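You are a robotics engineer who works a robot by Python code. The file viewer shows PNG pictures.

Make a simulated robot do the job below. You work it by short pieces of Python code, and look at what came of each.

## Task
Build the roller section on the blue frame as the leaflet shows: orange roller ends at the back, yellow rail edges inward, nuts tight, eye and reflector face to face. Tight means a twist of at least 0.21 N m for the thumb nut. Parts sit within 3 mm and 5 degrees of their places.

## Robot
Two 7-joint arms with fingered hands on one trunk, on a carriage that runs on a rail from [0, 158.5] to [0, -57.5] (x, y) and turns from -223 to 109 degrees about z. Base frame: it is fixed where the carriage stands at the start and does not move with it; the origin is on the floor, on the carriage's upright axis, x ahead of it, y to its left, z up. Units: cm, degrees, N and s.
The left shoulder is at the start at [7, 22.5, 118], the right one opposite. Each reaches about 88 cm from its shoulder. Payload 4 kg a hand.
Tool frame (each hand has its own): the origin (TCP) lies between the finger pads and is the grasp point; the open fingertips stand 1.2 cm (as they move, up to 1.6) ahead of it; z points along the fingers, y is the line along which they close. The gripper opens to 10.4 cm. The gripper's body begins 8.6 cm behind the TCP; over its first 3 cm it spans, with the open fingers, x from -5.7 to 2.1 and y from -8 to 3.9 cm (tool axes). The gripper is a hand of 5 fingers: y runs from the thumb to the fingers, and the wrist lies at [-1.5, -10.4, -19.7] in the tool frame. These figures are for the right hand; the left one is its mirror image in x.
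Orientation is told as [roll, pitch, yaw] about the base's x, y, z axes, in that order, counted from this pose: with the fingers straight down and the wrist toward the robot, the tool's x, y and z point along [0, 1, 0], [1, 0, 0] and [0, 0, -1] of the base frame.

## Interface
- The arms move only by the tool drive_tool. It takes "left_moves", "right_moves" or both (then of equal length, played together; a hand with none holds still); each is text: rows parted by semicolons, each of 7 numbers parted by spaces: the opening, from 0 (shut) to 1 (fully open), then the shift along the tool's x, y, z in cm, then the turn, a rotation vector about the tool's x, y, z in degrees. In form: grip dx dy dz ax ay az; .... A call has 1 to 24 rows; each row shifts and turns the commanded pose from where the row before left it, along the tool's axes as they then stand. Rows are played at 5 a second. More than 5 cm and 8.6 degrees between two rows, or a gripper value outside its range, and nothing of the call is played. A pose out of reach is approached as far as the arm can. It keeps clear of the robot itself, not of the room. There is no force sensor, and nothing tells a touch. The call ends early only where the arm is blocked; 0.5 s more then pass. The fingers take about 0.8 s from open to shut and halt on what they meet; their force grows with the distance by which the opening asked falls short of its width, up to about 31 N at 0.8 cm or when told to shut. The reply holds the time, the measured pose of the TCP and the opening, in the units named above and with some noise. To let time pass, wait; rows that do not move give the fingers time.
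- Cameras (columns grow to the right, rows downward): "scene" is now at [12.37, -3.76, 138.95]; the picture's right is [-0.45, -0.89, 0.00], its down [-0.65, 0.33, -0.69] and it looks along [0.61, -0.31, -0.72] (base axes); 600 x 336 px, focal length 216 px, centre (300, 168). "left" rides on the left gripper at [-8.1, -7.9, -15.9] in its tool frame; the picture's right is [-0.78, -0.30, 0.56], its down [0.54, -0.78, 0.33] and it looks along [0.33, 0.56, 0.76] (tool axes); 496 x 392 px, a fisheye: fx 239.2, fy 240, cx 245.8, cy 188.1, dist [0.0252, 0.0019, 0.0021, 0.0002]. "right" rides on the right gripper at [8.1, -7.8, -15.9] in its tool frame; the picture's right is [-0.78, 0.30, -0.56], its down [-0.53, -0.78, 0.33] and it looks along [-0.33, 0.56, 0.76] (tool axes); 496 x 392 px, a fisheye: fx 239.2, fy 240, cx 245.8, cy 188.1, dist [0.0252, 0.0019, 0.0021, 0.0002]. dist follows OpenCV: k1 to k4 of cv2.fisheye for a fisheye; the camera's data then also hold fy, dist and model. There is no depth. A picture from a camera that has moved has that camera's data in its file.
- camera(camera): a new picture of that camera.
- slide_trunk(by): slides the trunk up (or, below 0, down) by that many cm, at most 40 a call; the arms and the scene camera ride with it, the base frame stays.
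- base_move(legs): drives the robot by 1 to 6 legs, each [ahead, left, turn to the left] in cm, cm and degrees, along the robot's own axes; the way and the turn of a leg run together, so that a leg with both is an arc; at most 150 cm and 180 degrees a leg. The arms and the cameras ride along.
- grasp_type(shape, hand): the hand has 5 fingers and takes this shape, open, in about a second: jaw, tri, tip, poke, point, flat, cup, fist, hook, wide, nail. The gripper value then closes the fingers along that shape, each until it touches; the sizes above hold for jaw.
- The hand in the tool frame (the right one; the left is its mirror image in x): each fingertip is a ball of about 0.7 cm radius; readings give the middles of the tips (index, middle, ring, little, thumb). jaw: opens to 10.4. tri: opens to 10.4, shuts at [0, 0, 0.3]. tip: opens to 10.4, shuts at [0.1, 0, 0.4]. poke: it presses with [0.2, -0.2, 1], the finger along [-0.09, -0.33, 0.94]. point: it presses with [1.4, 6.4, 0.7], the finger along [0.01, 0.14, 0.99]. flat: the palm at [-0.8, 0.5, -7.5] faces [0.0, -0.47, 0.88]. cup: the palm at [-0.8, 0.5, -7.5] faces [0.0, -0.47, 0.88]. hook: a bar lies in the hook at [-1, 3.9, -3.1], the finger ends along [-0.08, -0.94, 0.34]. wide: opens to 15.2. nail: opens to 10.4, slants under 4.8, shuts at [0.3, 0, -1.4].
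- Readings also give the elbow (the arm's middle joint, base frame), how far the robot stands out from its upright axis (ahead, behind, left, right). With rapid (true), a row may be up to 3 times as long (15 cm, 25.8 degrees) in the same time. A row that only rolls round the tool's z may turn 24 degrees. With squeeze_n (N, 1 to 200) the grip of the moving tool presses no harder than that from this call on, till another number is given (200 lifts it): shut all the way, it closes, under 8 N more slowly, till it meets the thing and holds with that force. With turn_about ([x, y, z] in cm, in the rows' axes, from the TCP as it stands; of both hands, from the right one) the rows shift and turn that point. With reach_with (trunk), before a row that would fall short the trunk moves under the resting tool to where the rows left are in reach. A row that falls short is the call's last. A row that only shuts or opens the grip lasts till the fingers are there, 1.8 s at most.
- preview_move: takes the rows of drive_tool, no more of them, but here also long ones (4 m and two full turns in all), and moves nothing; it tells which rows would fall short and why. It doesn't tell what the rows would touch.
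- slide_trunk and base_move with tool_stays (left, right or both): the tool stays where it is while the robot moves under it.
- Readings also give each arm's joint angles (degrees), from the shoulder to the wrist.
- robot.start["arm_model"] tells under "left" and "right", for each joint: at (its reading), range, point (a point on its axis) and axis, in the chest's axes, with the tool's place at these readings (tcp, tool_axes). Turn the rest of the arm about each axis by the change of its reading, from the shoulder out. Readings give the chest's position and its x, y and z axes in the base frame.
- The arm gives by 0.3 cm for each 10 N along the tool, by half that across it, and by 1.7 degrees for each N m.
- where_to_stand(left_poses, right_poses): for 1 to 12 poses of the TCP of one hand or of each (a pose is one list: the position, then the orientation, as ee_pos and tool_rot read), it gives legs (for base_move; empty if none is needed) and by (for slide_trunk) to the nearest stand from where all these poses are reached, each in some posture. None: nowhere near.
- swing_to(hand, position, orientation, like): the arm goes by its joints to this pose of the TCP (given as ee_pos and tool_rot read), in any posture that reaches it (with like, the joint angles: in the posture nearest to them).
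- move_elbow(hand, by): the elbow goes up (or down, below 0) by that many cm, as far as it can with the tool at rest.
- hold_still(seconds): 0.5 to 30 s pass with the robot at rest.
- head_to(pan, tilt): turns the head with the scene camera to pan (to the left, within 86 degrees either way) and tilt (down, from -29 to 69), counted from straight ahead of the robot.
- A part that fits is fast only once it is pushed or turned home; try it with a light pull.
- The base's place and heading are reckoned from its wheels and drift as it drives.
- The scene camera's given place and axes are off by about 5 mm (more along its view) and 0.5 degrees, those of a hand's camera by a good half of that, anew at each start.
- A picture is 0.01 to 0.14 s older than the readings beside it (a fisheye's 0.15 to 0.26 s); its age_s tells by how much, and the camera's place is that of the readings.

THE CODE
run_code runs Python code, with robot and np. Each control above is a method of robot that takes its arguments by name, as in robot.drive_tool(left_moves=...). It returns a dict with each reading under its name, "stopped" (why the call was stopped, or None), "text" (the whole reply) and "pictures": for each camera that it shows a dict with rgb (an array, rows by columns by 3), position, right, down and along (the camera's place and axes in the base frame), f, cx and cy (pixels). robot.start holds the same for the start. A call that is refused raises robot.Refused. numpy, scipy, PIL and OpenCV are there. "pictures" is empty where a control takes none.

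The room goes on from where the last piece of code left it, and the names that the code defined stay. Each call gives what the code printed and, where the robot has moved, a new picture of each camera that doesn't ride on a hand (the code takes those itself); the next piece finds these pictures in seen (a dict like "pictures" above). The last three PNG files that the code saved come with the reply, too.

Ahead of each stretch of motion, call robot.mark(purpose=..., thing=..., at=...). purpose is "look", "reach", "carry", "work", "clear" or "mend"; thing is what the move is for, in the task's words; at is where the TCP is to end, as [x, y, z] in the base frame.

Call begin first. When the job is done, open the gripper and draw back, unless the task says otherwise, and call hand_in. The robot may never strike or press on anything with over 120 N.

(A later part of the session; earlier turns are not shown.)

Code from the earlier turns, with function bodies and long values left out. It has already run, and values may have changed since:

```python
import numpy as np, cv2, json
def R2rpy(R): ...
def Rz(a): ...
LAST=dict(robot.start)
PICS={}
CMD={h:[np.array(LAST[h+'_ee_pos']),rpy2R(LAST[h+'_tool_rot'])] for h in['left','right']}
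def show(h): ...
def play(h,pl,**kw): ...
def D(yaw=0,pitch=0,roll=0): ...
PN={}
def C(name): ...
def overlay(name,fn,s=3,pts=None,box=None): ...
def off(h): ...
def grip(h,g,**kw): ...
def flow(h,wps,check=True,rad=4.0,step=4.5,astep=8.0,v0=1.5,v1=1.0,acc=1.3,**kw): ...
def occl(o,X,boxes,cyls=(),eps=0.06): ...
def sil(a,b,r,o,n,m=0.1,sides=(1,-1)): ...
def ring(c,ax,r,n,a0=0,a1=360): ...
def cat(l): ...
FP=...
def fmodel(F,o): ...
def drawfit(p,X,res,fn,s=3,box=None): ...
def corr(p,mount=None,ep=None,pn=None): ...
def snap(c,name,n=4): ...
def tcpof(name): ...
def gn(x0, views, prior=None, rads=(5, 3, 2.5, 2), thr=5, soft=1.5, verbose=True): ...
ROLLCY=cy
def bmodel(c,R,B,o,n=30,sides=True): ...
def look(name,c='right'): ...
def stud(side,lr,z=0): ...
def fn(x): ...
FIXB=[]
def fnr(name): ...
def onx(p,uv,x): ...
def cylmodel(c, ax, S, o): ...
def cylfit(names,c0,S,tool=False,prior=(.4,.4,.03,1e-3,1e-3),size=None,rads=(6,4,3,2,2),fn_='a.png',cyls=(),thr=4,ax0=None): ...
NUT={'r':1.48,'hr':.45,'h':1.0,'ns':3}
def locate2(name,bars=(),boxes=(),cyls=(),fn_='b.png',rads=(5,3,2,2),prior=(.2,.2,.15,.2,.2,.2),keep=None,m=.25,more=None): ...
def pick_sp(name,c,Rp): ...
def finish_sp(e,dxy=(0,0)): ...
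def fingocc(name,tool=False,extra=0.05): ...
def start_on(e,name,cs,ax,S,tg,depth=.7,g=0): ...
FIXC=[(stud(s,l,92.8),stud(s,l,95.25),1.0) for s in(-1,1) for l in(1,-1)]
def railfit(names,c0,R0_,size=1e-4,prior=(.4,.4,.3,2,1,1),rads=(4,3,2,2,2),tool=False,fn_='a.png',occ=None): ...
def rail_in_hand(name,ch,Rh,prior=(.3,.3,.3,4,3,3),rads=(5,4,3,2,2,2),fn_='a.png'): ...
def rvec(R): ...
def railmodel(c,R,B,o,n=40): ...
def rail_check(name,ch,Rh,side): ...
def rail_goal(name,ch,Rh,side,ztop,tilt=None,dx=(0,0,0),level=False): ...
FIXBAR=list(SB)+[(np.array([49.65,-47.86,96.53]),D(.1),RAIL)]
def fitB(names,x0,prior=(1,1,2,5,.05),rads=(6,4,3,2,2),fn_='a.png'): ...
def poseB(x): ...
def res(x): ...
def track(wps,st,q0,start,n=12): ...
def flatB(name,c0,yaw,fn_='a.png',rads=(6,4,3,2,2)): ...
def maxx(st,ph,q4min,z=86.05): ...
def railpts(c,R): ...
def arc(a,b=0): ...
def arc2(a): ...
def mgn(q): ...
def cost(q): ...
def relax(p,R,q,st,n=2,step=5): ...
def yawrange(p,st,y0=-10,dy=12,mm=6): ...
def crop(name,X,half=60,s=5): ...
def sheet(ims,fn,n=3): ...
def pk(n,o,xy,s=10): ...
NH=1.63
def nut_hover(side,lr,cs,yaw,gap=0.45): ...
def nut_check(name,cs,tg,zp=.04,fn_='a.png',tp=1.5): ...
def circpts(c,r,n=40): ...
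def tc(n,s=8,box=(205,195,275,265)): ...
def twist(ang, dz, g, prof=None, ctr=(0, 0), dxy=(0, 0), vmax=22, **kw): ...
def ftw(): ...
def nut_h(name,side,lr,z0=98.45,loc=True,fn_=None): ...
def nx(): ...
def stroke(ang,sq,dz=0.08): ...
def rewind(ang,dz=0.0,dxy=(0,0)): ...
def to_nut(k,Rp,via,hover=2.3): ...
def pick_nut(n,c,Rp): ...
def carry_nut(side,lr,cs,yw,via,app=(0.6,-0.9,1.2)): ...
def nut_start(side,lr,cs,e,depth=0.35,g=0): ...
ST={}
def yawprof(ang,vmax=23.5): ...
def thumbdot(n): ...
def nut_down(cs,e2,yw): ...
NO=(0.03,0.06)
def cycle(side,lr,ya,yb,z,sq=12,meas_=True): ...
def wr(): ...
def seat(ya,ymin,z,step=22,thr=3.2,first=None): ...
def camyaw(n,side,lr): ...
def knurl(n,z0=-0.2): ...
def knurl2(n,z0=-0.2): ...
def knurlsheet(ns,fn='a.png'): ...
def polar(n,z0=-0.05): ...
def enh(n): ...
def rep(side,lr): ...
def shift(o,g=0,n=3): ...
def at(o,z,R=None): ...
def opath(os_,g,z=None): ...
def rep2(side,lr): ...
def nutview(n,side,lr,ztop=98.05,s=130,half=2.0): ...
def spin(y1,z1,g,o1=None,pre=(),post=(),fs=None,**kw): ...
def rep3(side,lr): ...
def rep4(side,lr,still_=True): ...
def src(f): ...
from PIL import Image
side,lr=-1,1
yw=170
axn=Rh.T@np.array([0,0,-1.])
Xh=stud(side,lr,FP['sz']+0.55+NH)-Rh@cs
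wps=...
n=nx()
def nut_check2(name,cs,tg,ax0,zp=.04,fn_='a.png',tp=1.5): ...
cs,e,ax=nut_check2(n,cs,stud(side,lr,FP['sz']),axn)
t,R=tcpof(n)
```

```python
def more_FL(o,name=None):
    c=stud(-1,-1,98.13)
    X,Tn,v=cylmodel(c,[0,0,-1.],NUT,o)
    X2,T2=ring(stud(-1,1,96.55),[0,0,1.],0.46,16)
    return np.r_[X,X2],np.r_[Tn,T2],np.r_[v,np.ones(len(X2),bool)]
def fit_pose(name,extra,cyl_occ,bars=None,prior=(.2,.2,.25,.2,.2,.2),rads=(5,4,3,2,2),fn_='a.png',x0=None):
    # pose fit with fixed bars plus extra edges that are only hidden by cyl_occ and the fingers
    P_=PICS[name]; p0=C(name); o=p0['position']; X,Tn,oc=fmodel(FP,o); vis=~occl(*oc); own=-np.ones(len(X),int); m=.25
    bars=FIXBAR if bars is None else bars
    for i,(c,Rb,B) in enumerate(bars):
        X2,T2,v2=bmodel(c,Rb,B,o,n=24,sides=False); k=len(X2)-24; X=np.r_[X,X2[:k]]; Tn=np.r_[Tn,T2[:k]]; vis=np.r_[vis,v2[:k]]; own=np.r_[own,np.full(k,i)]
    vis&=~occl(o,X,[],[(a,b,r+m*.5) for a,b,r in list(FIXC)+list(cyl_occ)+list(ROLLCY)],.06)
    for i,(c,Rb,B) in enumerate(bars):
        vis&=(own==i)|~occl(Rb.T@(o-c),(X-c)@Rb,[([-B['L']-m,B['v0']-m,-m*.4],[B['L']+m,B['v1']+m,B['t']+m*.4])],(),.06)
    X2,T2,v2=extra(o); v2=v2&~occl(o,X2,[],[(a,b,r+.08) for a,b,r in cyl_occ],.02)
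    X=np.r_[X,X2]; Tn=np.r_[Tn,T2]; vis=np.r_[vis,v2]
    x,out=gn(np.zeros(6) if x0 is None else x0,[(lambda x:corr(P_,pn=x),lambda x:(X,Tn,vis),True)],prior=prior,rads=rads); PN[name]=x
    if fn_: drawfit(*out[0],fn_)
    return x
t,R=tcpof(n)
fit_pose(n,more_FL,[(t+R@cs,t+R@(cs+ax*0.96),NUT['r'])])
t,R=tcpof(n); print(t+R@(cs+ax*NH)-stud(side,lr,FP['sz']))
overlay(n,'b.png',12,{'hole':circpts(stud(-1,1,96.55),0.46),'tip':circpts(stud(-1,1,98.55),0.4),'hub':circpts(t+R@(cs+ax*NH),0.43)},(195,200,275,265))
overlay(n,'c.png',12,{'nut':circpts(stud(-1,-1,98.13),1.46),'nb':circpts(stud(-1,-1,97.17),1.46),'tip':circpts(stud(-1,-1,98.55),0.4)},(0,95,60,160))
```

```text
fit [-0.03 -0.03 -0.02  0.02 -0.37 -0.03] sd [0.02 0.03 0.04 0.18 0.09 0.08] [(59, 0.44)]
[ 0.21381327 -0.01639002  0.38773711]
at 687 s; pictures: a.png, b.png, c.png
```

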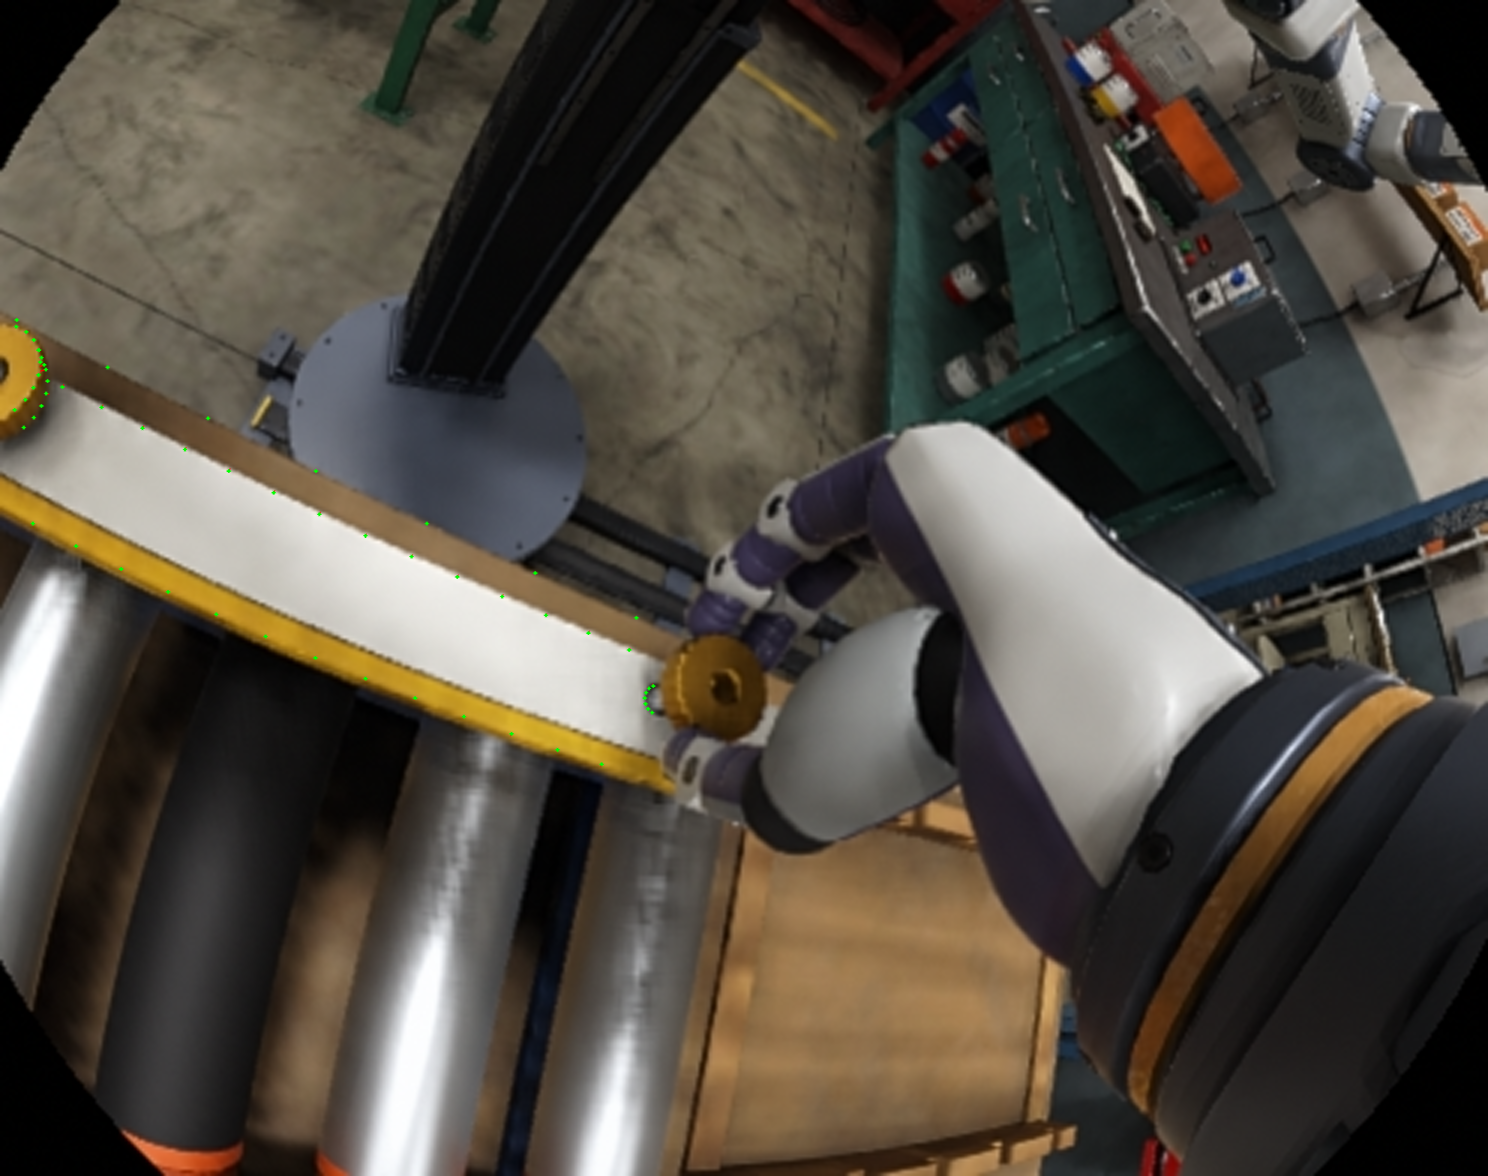

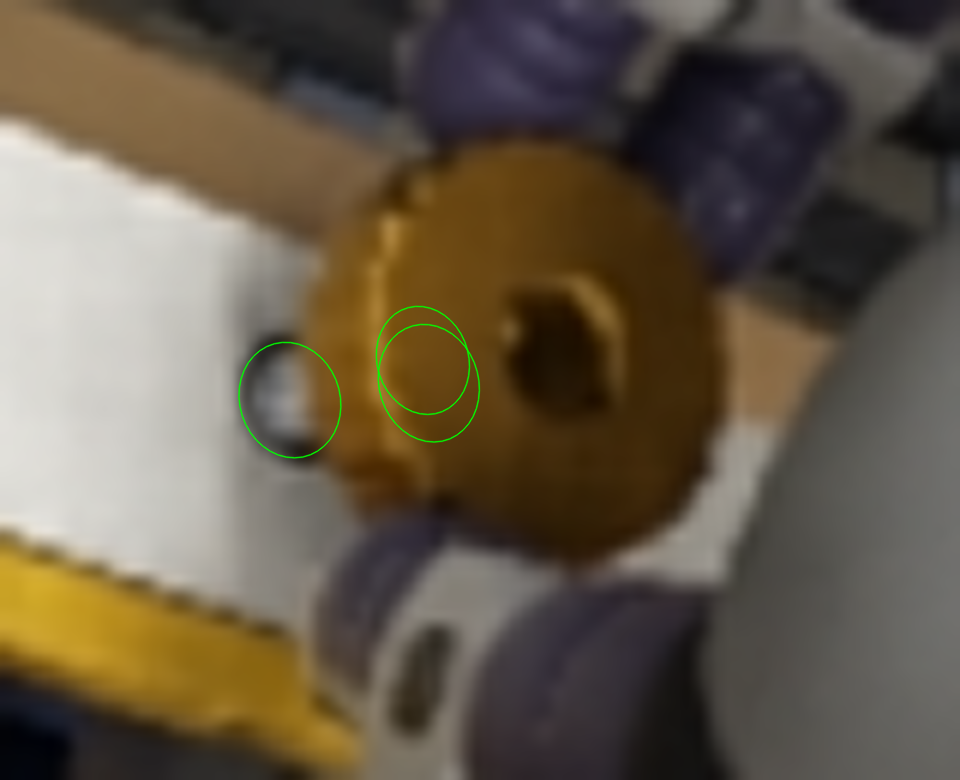

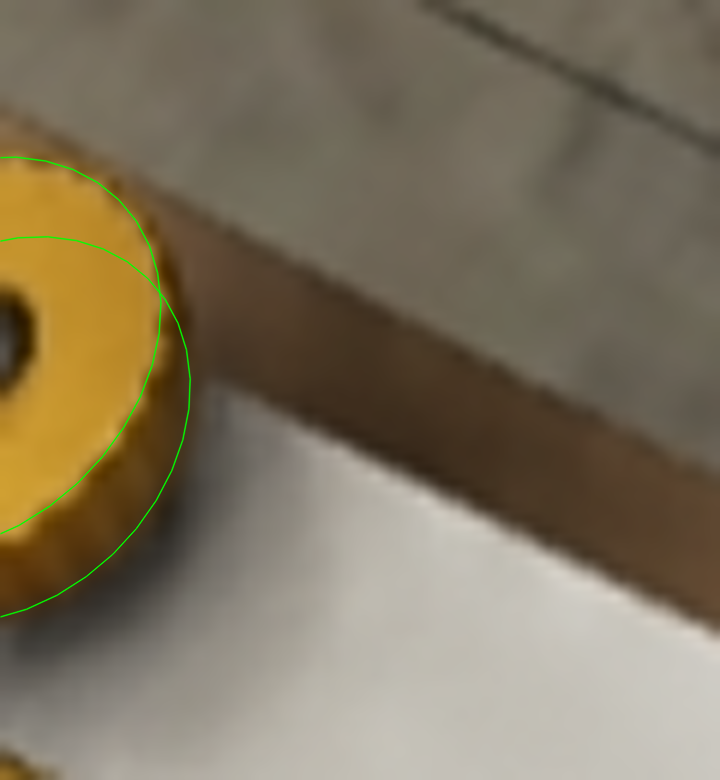

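```python
def nut_check3(name,cs,tg,ax0,extra,zp=.04,fn_='a.png',tp=1.5):
    cs,ax=cylfit(name,cs,NUT,tool=True,prior=(.2,.2,zp,tp,tp),rads=(4,3,2,2),fn_=fn_,ax0=ax0)
    t,R=tcpof(name)
    fit_pose(name,extra,[(t+R@cs,t+R@(cs+ax*.96),NUT['r'])],fn_=None,prior=(.15,.15,.1,.2,.2,.2)); t,R=tcpof(name)
    bot=t+R@(cs+ax*NH); e=bot-tg
    print('PN',PN[name].round(2),'bottom-target',e.round(2),'tool',R2rpy(R).round(1),'ax tool',ax.round(3),'ax world',(R@ax).round(3)); return cs,e,ax
e=np.array([0.22,-0.01,0.39])
x0,R0_=CMD['right'][0].copy(),CMD['right'][1].copy()
flow('right',[(x0+[-e[0],-e[1],-0.05],R0_,0,.1),(x0+[-e[0],-e[1],-e[2]-0.35],R0_,0)],step=.35,v0=.2,v1=.2,acc=.1)
n1=nx(); look(n1); show('right')
cs2,e2,ax2=nut_check3(n1,cs,stud(side,lr,FP['sz']),axn,more_FL,zp=.08)
sheet([tc(n),tc(n1)],'b.png',2); print(LAST['right_fingertips'])
```

```text
right t 689.1 pos [ 49.56 -37.13  99.57] rot [-2.0, 1.1, 170.1] gap 2.47 | meas-cmd [ 0.01 -0.08 -0.15] [ 0.09 -0.02  0.15] 
   q [83.2, 31.9, -96.2, 82.1, 121.6, -84.3, -103.2] elbow [48.52, -67.25, 125.76] chest [-0.07, -45.05, 129.17]
cyl top [-0.03  0.02 -0.01] bottom [0.02 0.06 0.95] tilt [-1.   1.2] n 51 res 0.33 
fit [ 0.03  0.03 -0.02  0.03 -0.33  0.01] sd [0.02 0.03 0.04 0.17 0.09 0.08] [(51, 0.49)]
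PN [ 0.03  0.03 -0.02  0.03 -0.33  0.01] bottom-target [-0.02  0.08 -0.44] tool [ -2.    1.4 170.2] ax tool [0.054 0.037 0.998] ax world [-0.015 -0.016 -1.   ]
[[0.8, 1.84, 0.43], [-0.87, 1.79, 0.43], [-2.56, -0.52, -6.61], [-3.76, -0.53, -7.15], [-0.03, -2.04, 0.3]]
at 689 s; pictures: scene, a.png, b.png
```

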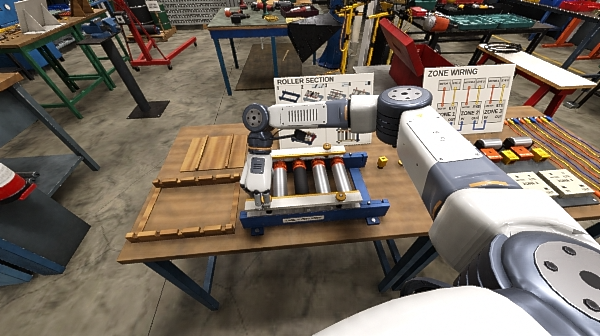

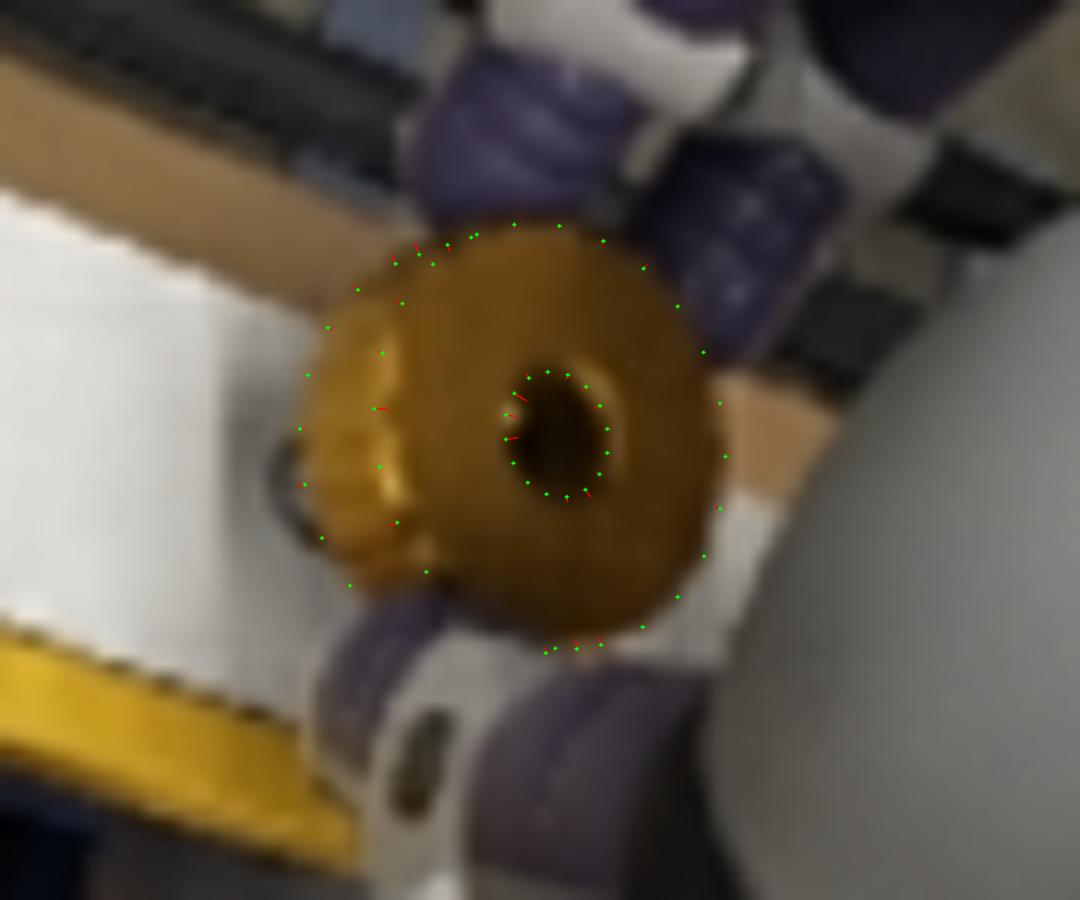

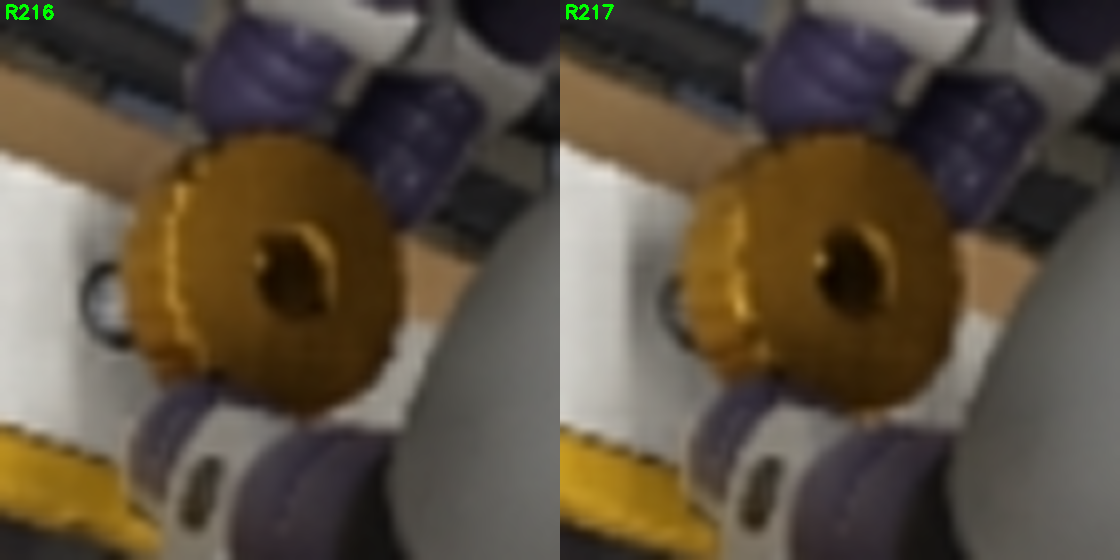

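```python
x0=CMD['right'][0].copy()
Cn=np.array([49.58,-37.07]); R1=D(yw); o=np.array([0.0,0.04]); z1=x0[2]-(1.33+e2[2]+0.2)
p1=np.array([*Cn,0])-R1@[o[0],o[1],0]; p1[2]=z1
robot.mark(purpose='work',thing='thumb nut',at=[round(float(v),1) for v in p1-[0,0,.5]])
flow('right',[(p1,R1,0)],step=.45,v0=.25,v1=.15,acc=.15)
ST.clear(); ST.update(C=Cn,R=R1,y0=yw,y=yw,z=z1,o=o,sum=0)
show('right'); print(z1)
spin(-45,ST['z']-0.08,0,squeeze_n=12)
n=nx(); snap('right',n); show('right'); print(LAST["right joints allow a turn about the tool's z of"], ST)
sheet([tc(n)],'b.png',1)
```

```text
right t 690.4 pos [ 49.68 -37.    98.54] rot [0.1, -0.1, 170.0] gap 2.3 | meas-cmd [ 0.06  0.08 -0.09] [-0.08  0.12  0.  ] 
   q [82.1, 30.1, -96.6, 79.0, 121.9, -85.8, -103.6] elbow [48.65, -66.16, 124.59] chest [0.03, -45.07, 129.3]
98.62985057433717
right t 693.6 pos [ 49.73 -37.03  98.51] rot [0.5, -0.2, -44.8] gap 2.28 | meas-cmd [ 0.18  0.01 -0.04] [ 0.21 -0.49  0.2 ] 
   q [84.3, 21.5, -102.4, 105.7, 63.1, -110.5, 151.4] elbow [48.68, -61.24, 125.2] chest [-0.09, -45.1, 128.95]
[30.0, -120.0] {'C': array([ 49.58, -37.07]), 'R': array([[-0.17364818, -0.98480775,  0.        ],
       [-0.98480775,  0.17364818,  0.        ],
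       [ 0.        ,  0.        , -1.        ]]), 'y0': 170, 'y': -45, 'z': np.float64(98.54985057433717), 'o': array([0.  , 0.04]), 'sum': 215}
at 694 s; pictures: scene, b.png
```

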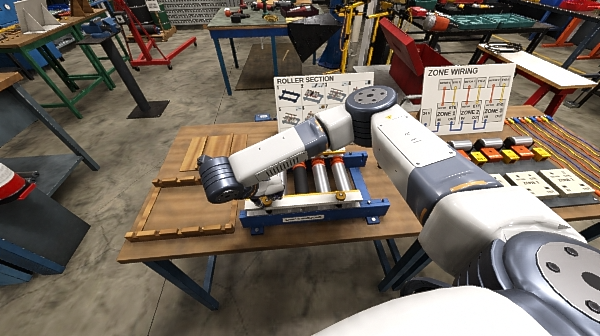

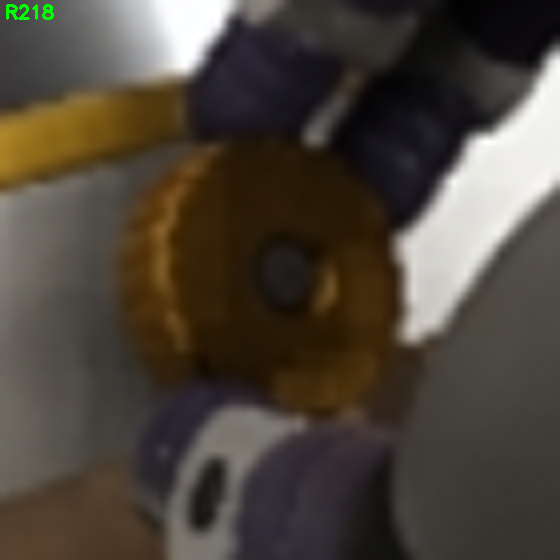

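```python
ns=[]
for z in (98.4,98.32):
    ns+=list(cycle(side,lr,215,-50,z))
sheet([tc(k) for k in ns],'b.png',2)
```

```text
R219 sum 215 nut top 98.49 tcp-stud [ 0.3   0.18 98.56] off [0.27 0.08 0.01] [88.4, 17.9, -107.3, 73.1, 118.0, -101.0, -139.8]
   end R220 sum 480 thumb (np.float64(230.8), np.float64(255.8)) 0.3 off [ 0.1   0.07 -0.15] gap 2.49 [89.1, 18.8, -108.9, 103.1, 70.1, -105.6, 157.5] t 703.7
R221 sum 480 nut top 98.45 tcp-stud [ 0.03  0.23 98.12] off [ 0.12  0.17 -0.16] [91.1, 17.1, -112.0, 73.3, 121.6, -98.2, -141.4]
   end R222 sum 745 thumb (np.float64(230.5), np.float64(256.0)) 0.3 off [-0.05 -0.05 -0.23] gap 2.36 [89.1, 19.0, -108.7, 103.3, 70.1, -105.7, 157.3] t 714.8
at 715 s; pictures: scene, b.png
```

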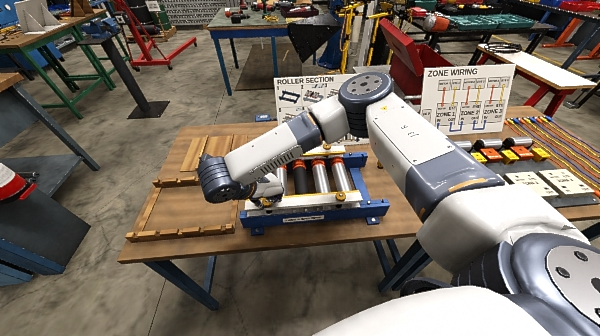

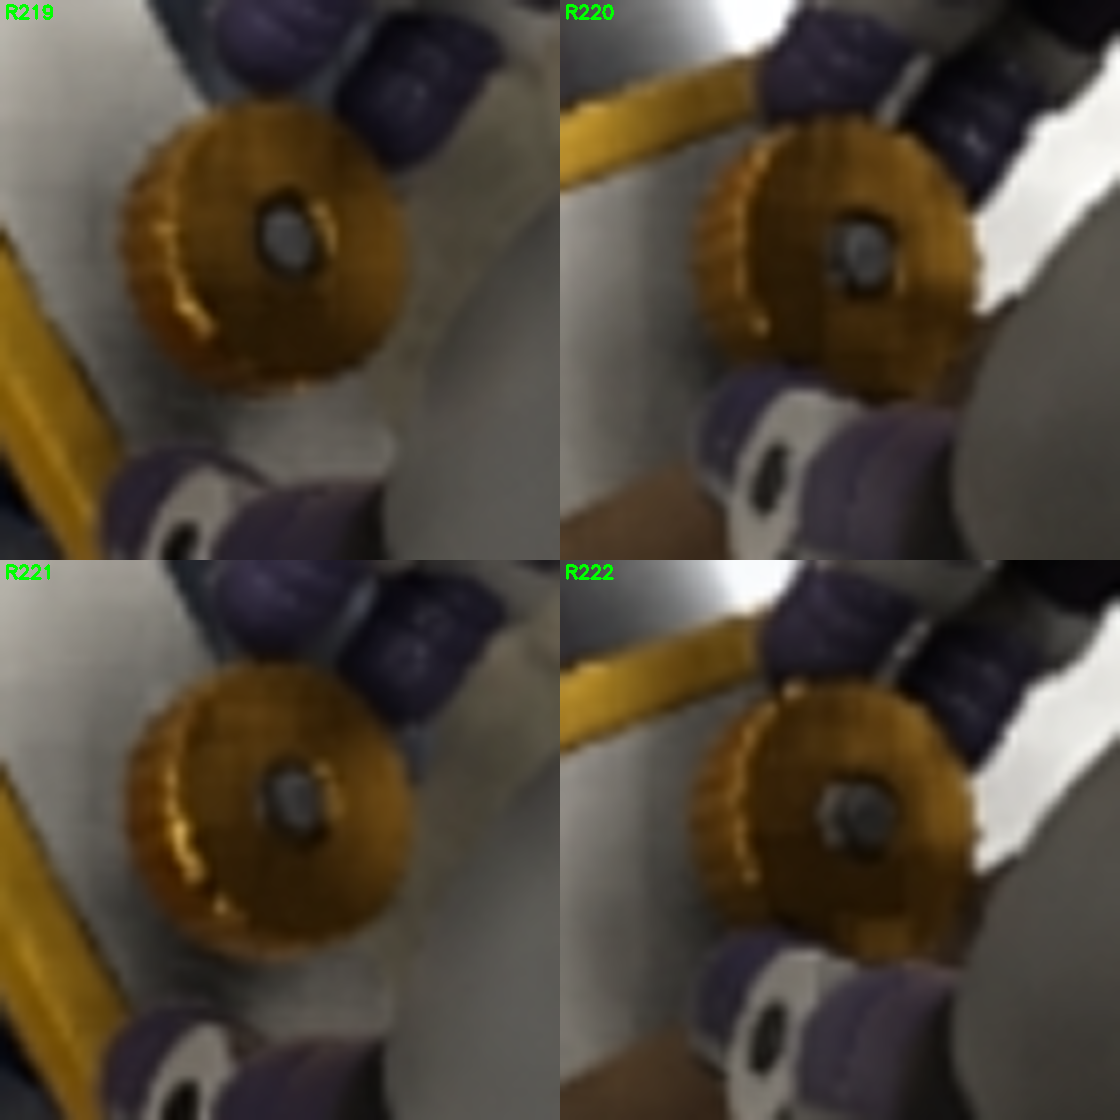

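```python
ST['C']=np.array([49.54,-37.12])
ns=[]
for z in (98.28,98.2):
    ns+=list(cycle(side,lr,215,-50,z))
sheet([tc(k) for k in ns],'b.png',2)
```

```text
R223 sum 745 nut top 98.31 tcp-stud [ 0.02  0.15 98.06] off [ 0.25  0.11 -0.17] [90.6, 17.1, -111.9, 73.3, 120.9, -98.0, -141.4]
   end R224 sum 1010 thumb (np.float64(230.5), np.float64(257.0)) 2.7 off [ 0.15  0.   -0.27] gap 2.4 [88.1, 19.1, -108.2, 103.1, 69.3, -106.3, 157.4] t 726.0
R225 sum 1010 nut top 98.25 tcp-stud [ 0.2   0.07 98.07] off [ 0.21 -0.06 -0.14] [91.1, 16.7, -113.2, 73.0, 121.7, -97.5, -141.8]
   end R226 sum 1275 thumb (np.float64(227.5), np.float64(257.0)) 98.7 off [ 0.48 -0.82 -0.33] gap 0.54 [88.1, 19.6, -108.6, 103.0, 69.3, -106.2, 156.9] t 737.3
at 738 s; pictures: scene, b.png
```

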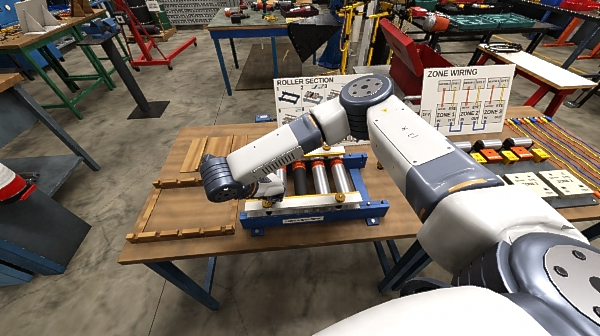

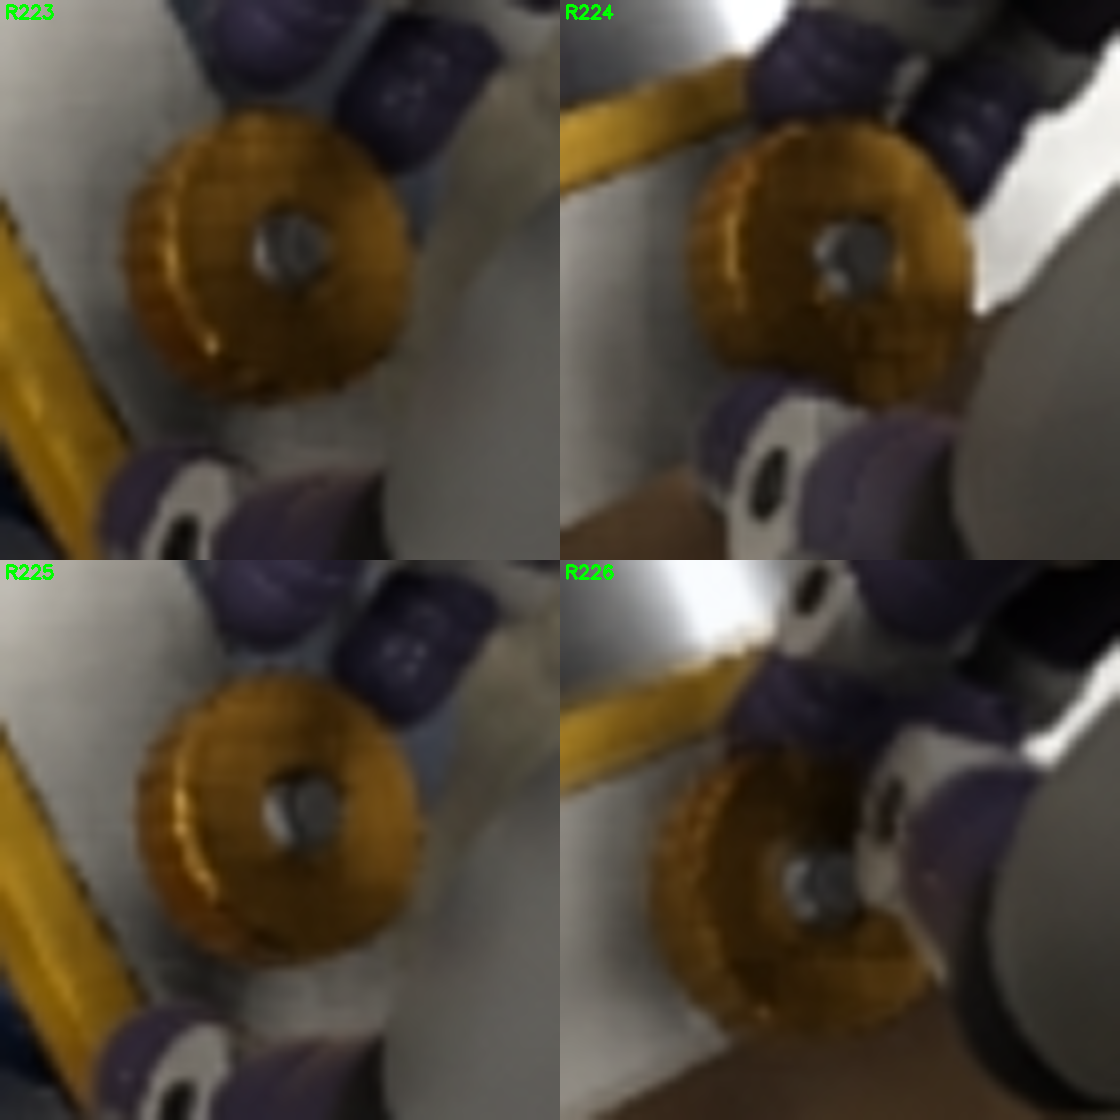

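```python
print(LAST['right_fingertips'], LAST['right_ee_pos'], wr(), CMD['right'][1].T@off('right'))
n=nx(); look(n)
s=stud(side,lr,98.13)
locate2(n,FIXBAR,FIXB,FIXC+[(s,s-[0,0,NH],NUT['r'])],fn_='b.png')
c,_=cylfit(n,s,NUT,prior=(.01,.01,.4,1e-3,1e-3),rads=(4,3,2,2),fn_='a.png')
print(LAST['right_fingertips'], LAST['right_ee_pos'], wr())
```

```text
[[0.75, 0.8, 0.31], [-0.89, 1.12, 0.38], [-2.55, -0.38, -6.61], [-3.73, -0.44, -7.06], [-0.33, 1.0, -0.59]] [49.96, -37.91, 97.83] -0.1 [-0.15606355  0.93514591  0.33      ]
fit [-0.05 -0.   -0.05 -0.1   0.06 -0.04] sd [0.02 0.01 0.03 0.04 0.09 0.03] [(139, 0.42)]
cyl top [ 49.63 -37.06  98.07] bottom [ 49.63 -37.06  97.11] tilt [ 0. -0.] n 44 res 0.45 
[[0.86, 0.67, 0.39], [-0.89, 1.12, 0.38], [-2.55, -0.38, -6.61], [-3.67, -0.47, -6.99], [-0.08, 1.03, -0.65]] [50.28, -37.57, 98.04] 0.0
at 738 s; pictures: scene, b.png, a.png
```

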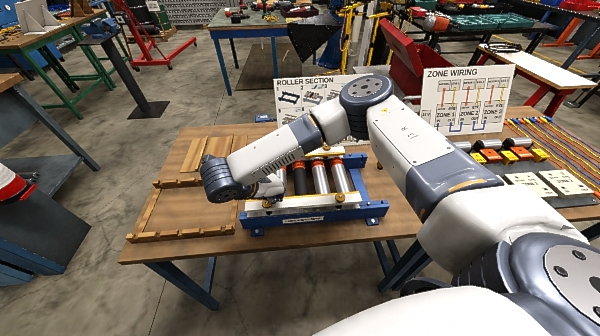

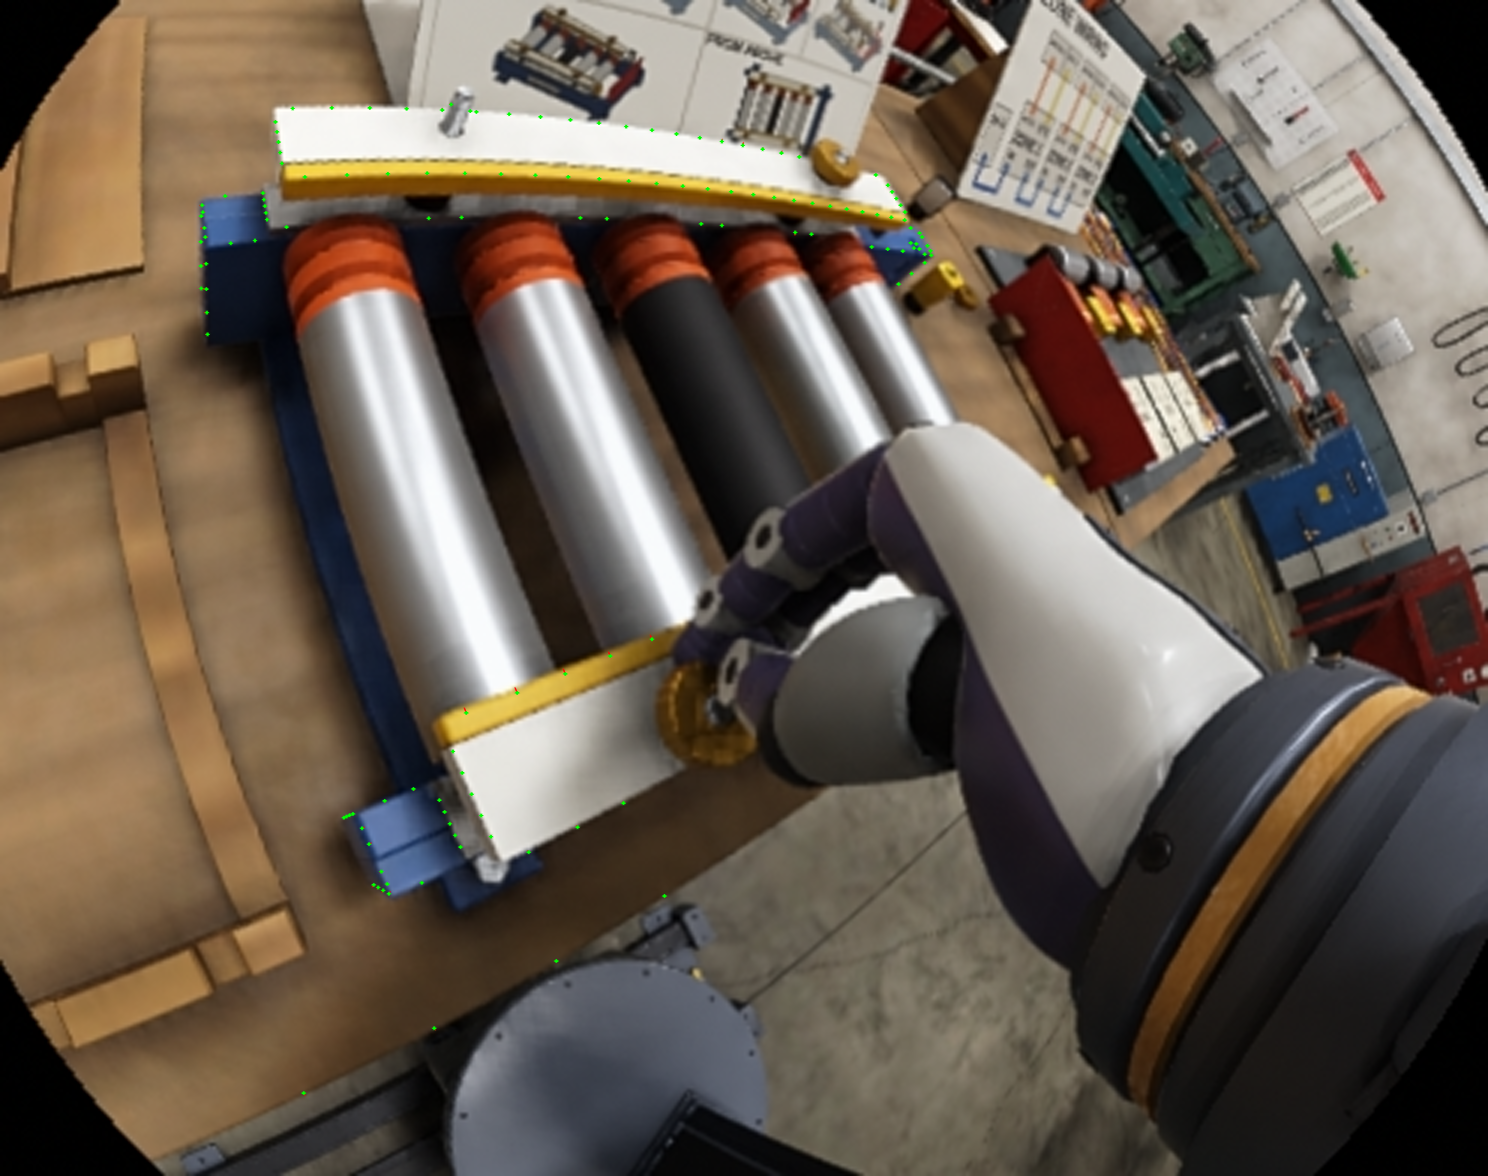

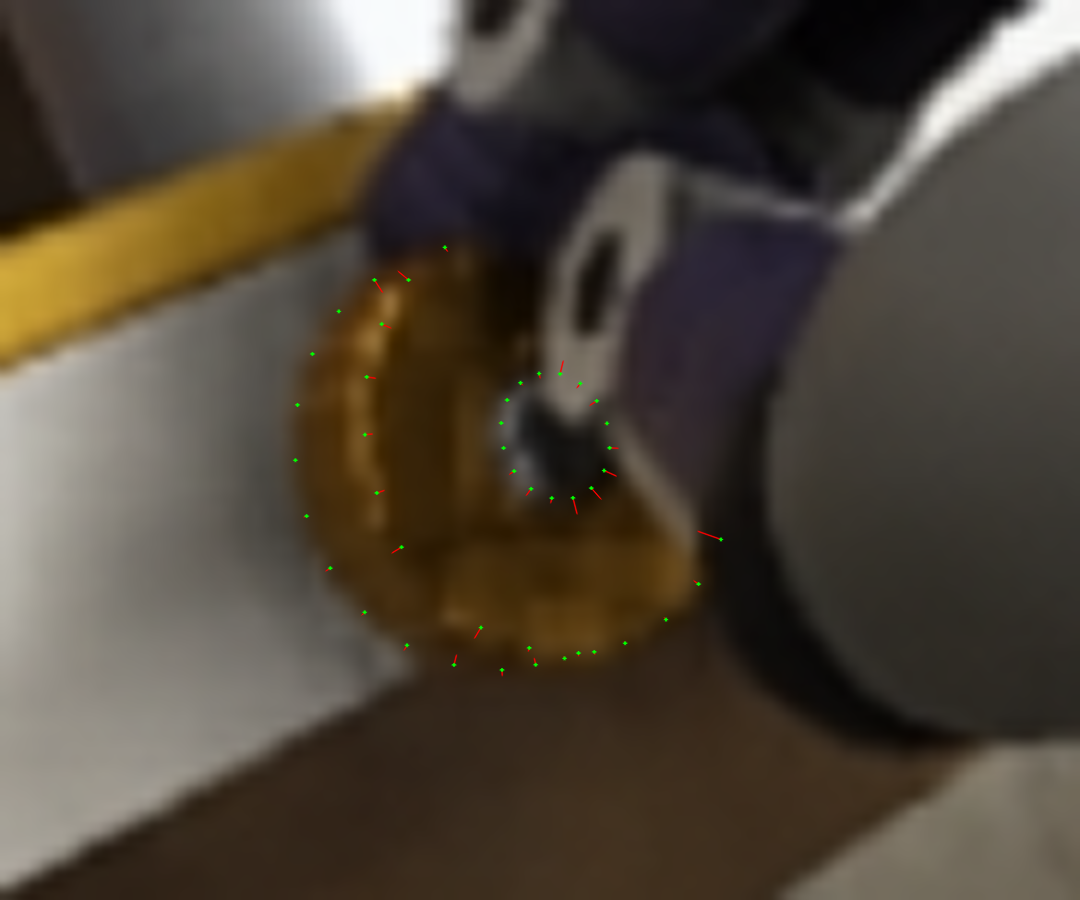

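```python
def pose_at(y,o,z):
    R=ST['R']@Rz(-(y-ST['y0'])); p=np.array([*ST['C'],0])-R@[o[0],o[1],0]; p[2]=z; return p,R
robot.mark(purpose='mend',thing='thumb nut',at=[49.6,-37.1,98.0])
y=-50; pl=[]
pl.append((*pose_at(y,(-0.1,-0.4),98.25),0)); pl.append((*pose_at(y,(-0.15,-0.8),98.5),0))
pl.append((*pose_at(y+3,(-0.15,-0.8),99.3),0.12)); pl.append((*pose_at(y+9,(-0.1,-0.6),99.9),0.37))
for yy,oo,zz in [(y+17,(0,-0.3),100.0),(y+25,(0.03,0.0),100.0),(y+33,NO,99.8),(y+41,NO,99.3),(y+47,NO,98.7),(y+50,NO,98.25),(y+50,NO,98.05)]:
    pl.append((*pose_at(yy,oo,zz),0.37))
play('right',pl); ST.update(y=0,z=98.05,o=np.array(NO))
n=rep4(side,lr); show('right')
print(nut_h(n,side,lr,98.13))
sheet([tc(n)],'b.png',1)
```

```text
R228 y 0 z 97.58 97.64 circ [-0.37 -0.08] 2.8 lag cam 0.21 read 0.10 off [0.06 0.48 0.41] [[0.71, 2.51, 0.4], [-0.92, 2.67, 0.38], [0.13, -2.84, 0.31]]
right t 741.2 pos [ 49.96 -37.09  97.64] rot [0.1, -0.5, 0.1] gap 3.98 | meas-cmd [ 0.48  0.06 -0.41] [ 0.1 -0.5  0.1] 
   q [94.6, 29.3, -118.7, 119.4, 45.8, -83.1, 122.9] elbow [48.84, -65.82, 131.1] chest [-0.02, -45.12, 129.68]
fit [-0.01 -0.1  -0.11 -0.1  -0.07  0.08] sd [0.01 0.01 0.03 0.08 0.06 0.04] [(107, 0.3)]
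cyl top [ 49.64 -37.07  98.06] bottom [ 49.64 -37.07  97.1 ] tilt [-0.  0.] n 58 res 0.39 
98.06405880925449
at 741 s; pictures: scene, b.png
```

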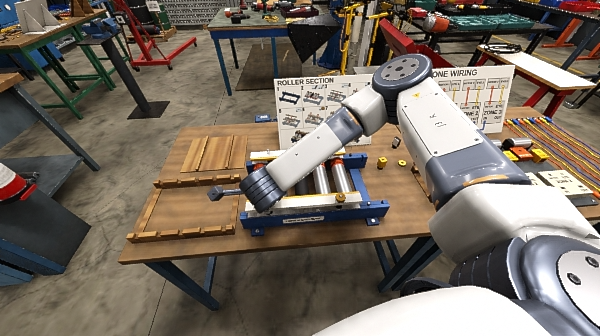

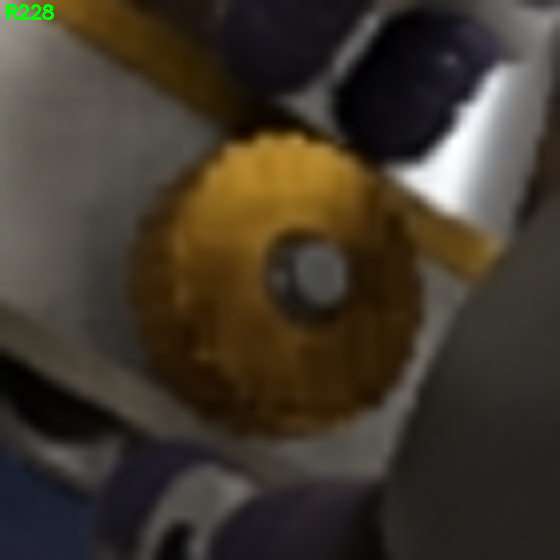

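```python
robot.mark(purpose='work',thing='thumb nut',at=[49.6,-37.1,97.9])
ST['C']=np.array([49.54-0.25,-37.12+0.03]); ST['z']=98.38
play('right',[(*pose_at(0,NO,98.25),0.37),(*pose_at(0,NO,98.38),0.37)])
show('right')
if LAST['right_ee_pos'][2]>97.85:
    grip('right',0,squeeze_n=30); n=rep4(side,lr); show('right'); sheet([tc(n)],'b.png',1)
```

```text
right t 742.0 pos [ 49.5  -37.16  98.12] rot [0.1, -0.3, 0.1] gap 3.97 | meas-cmd [ 0.27 -0.04 -0.26] [ 0.1 -0.3  0.1] 
   q [94.9, 29.4, -118.3, 120.1, 46.3, -83.7, 123.0] elbow [48.69, -65.99, 131.33] chest [-0.02, -45.11, 129.68]
R229 y 0 z 98.07 98.21 circ [-0.01  0.07] 1.97 lag cam 0.17 read 0.10 off [0.02 0.24 0.17] [[0.94, 1.79, 0.32], [-0.91, 1.82, 0.35], [0.07, -1.9, 0.18]]
right t 744.3 pos [ 49.47 -37.1   98.21] rot [0.1, -0.3, 0.1] gap 2.19 | meas-cmd [ 0.24  0.02 -0.17] [ 0.1 -0.3  0.1] 
   q [94.9, 29.4, -118.3, 120.2, 46.2, -83.7, 123.0] elbow [48.69, -65.99, 131.33] chest [-0.02, -45.12, 129.68]
at 744 s; pictures: scene, b.png
```

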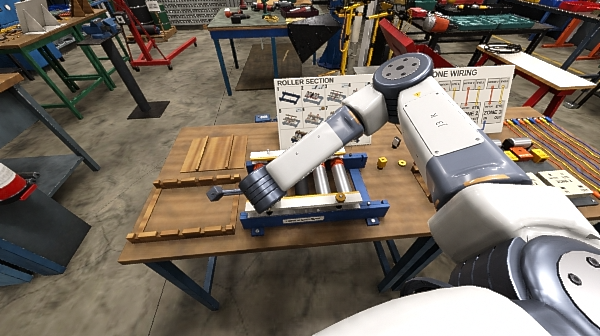

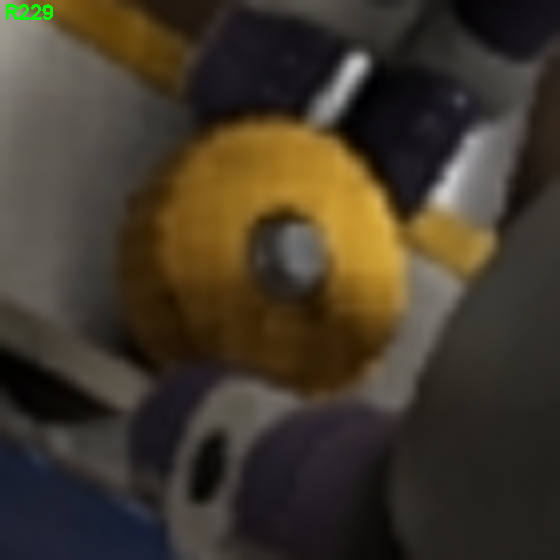

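```python
ST['z']=98.1
shift((0.12,0.85)); a=rep4(side,lr)
spin(-14,ST['z'],0); b=rep4(side,lr)
sheet([tc(a),tc(b)],'b.png',2)
```

```text
R230 y 0 z 97.98 97.9 circ [0.18 0.31] 1.92 lag cam -0.07 read -0.10 off [-0.12  0.84  0.21] [[1.05, 2.03, 0.37], [-0.89, 1.91, 0.41], [0.16, -1.61, 0.23]]
R231 y -14 z 98.04 98.1 circ [0.09 0.31] 1.9 lag cam -0.05 read 0.00 off [0.1  0.76 0.01] [[0.91, 2.02, 0.36], [-1.01, 1.86, 0.36], [-0.05, -1.59, 0.17]]
at 747 s; pictures: scene, b.png
```

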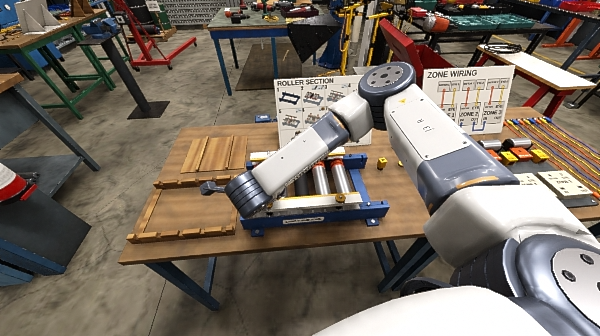

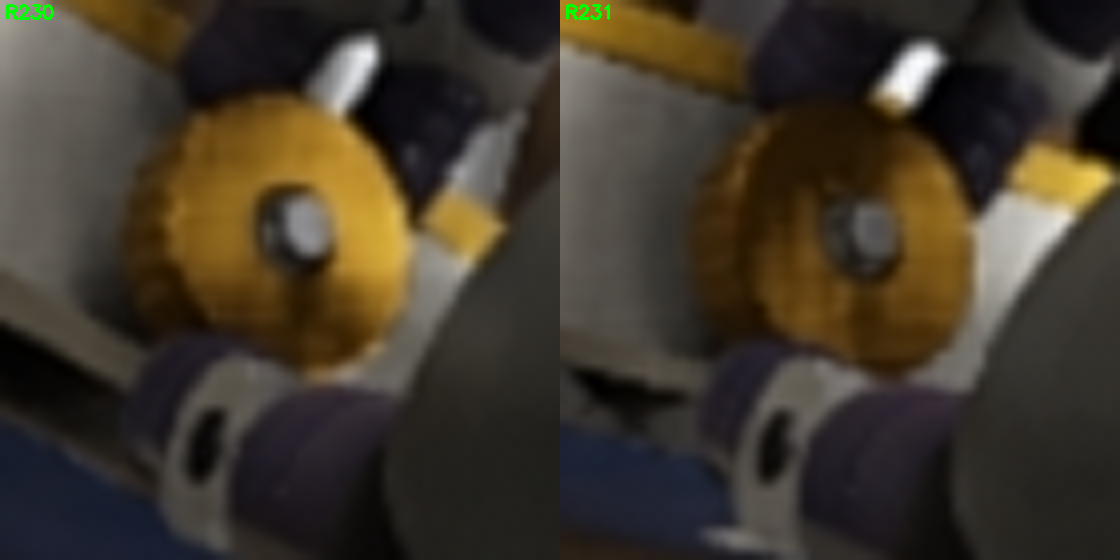

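```python
ns=[b]
for yy in (-28,-42):
    spin(yy,ST['z'],0); ns.append(rep4(side,lr))
    if wr()>0.35 or LAST['right_fingertips'][4][0]<-0.45: break
sheet([tc(k) for k in ns],'b.png',2)
```

```text
R232 y -28 z 98.05 98.1 circ [0.14 0.18] 1.99 lag cam -0.02 read 0.00 off [0.09 0.82 0.01] [[0.91, 2.02, 0.36], [-0.71, 1.98, 0.4], [-0.03, -1.8, 0.23]]
R233 y -42 z 98.01 98.03 circ [0.12 0.22] 1.96 lag cam 0.06 read 0.10 off [0.06 0.8  0.08] [[0.91, 2.02, 0.36], [-0.78, 1.97, 0.37], [0.16, -1.74, 0.18]]
at 750 s; pictures: scene, b.png
```

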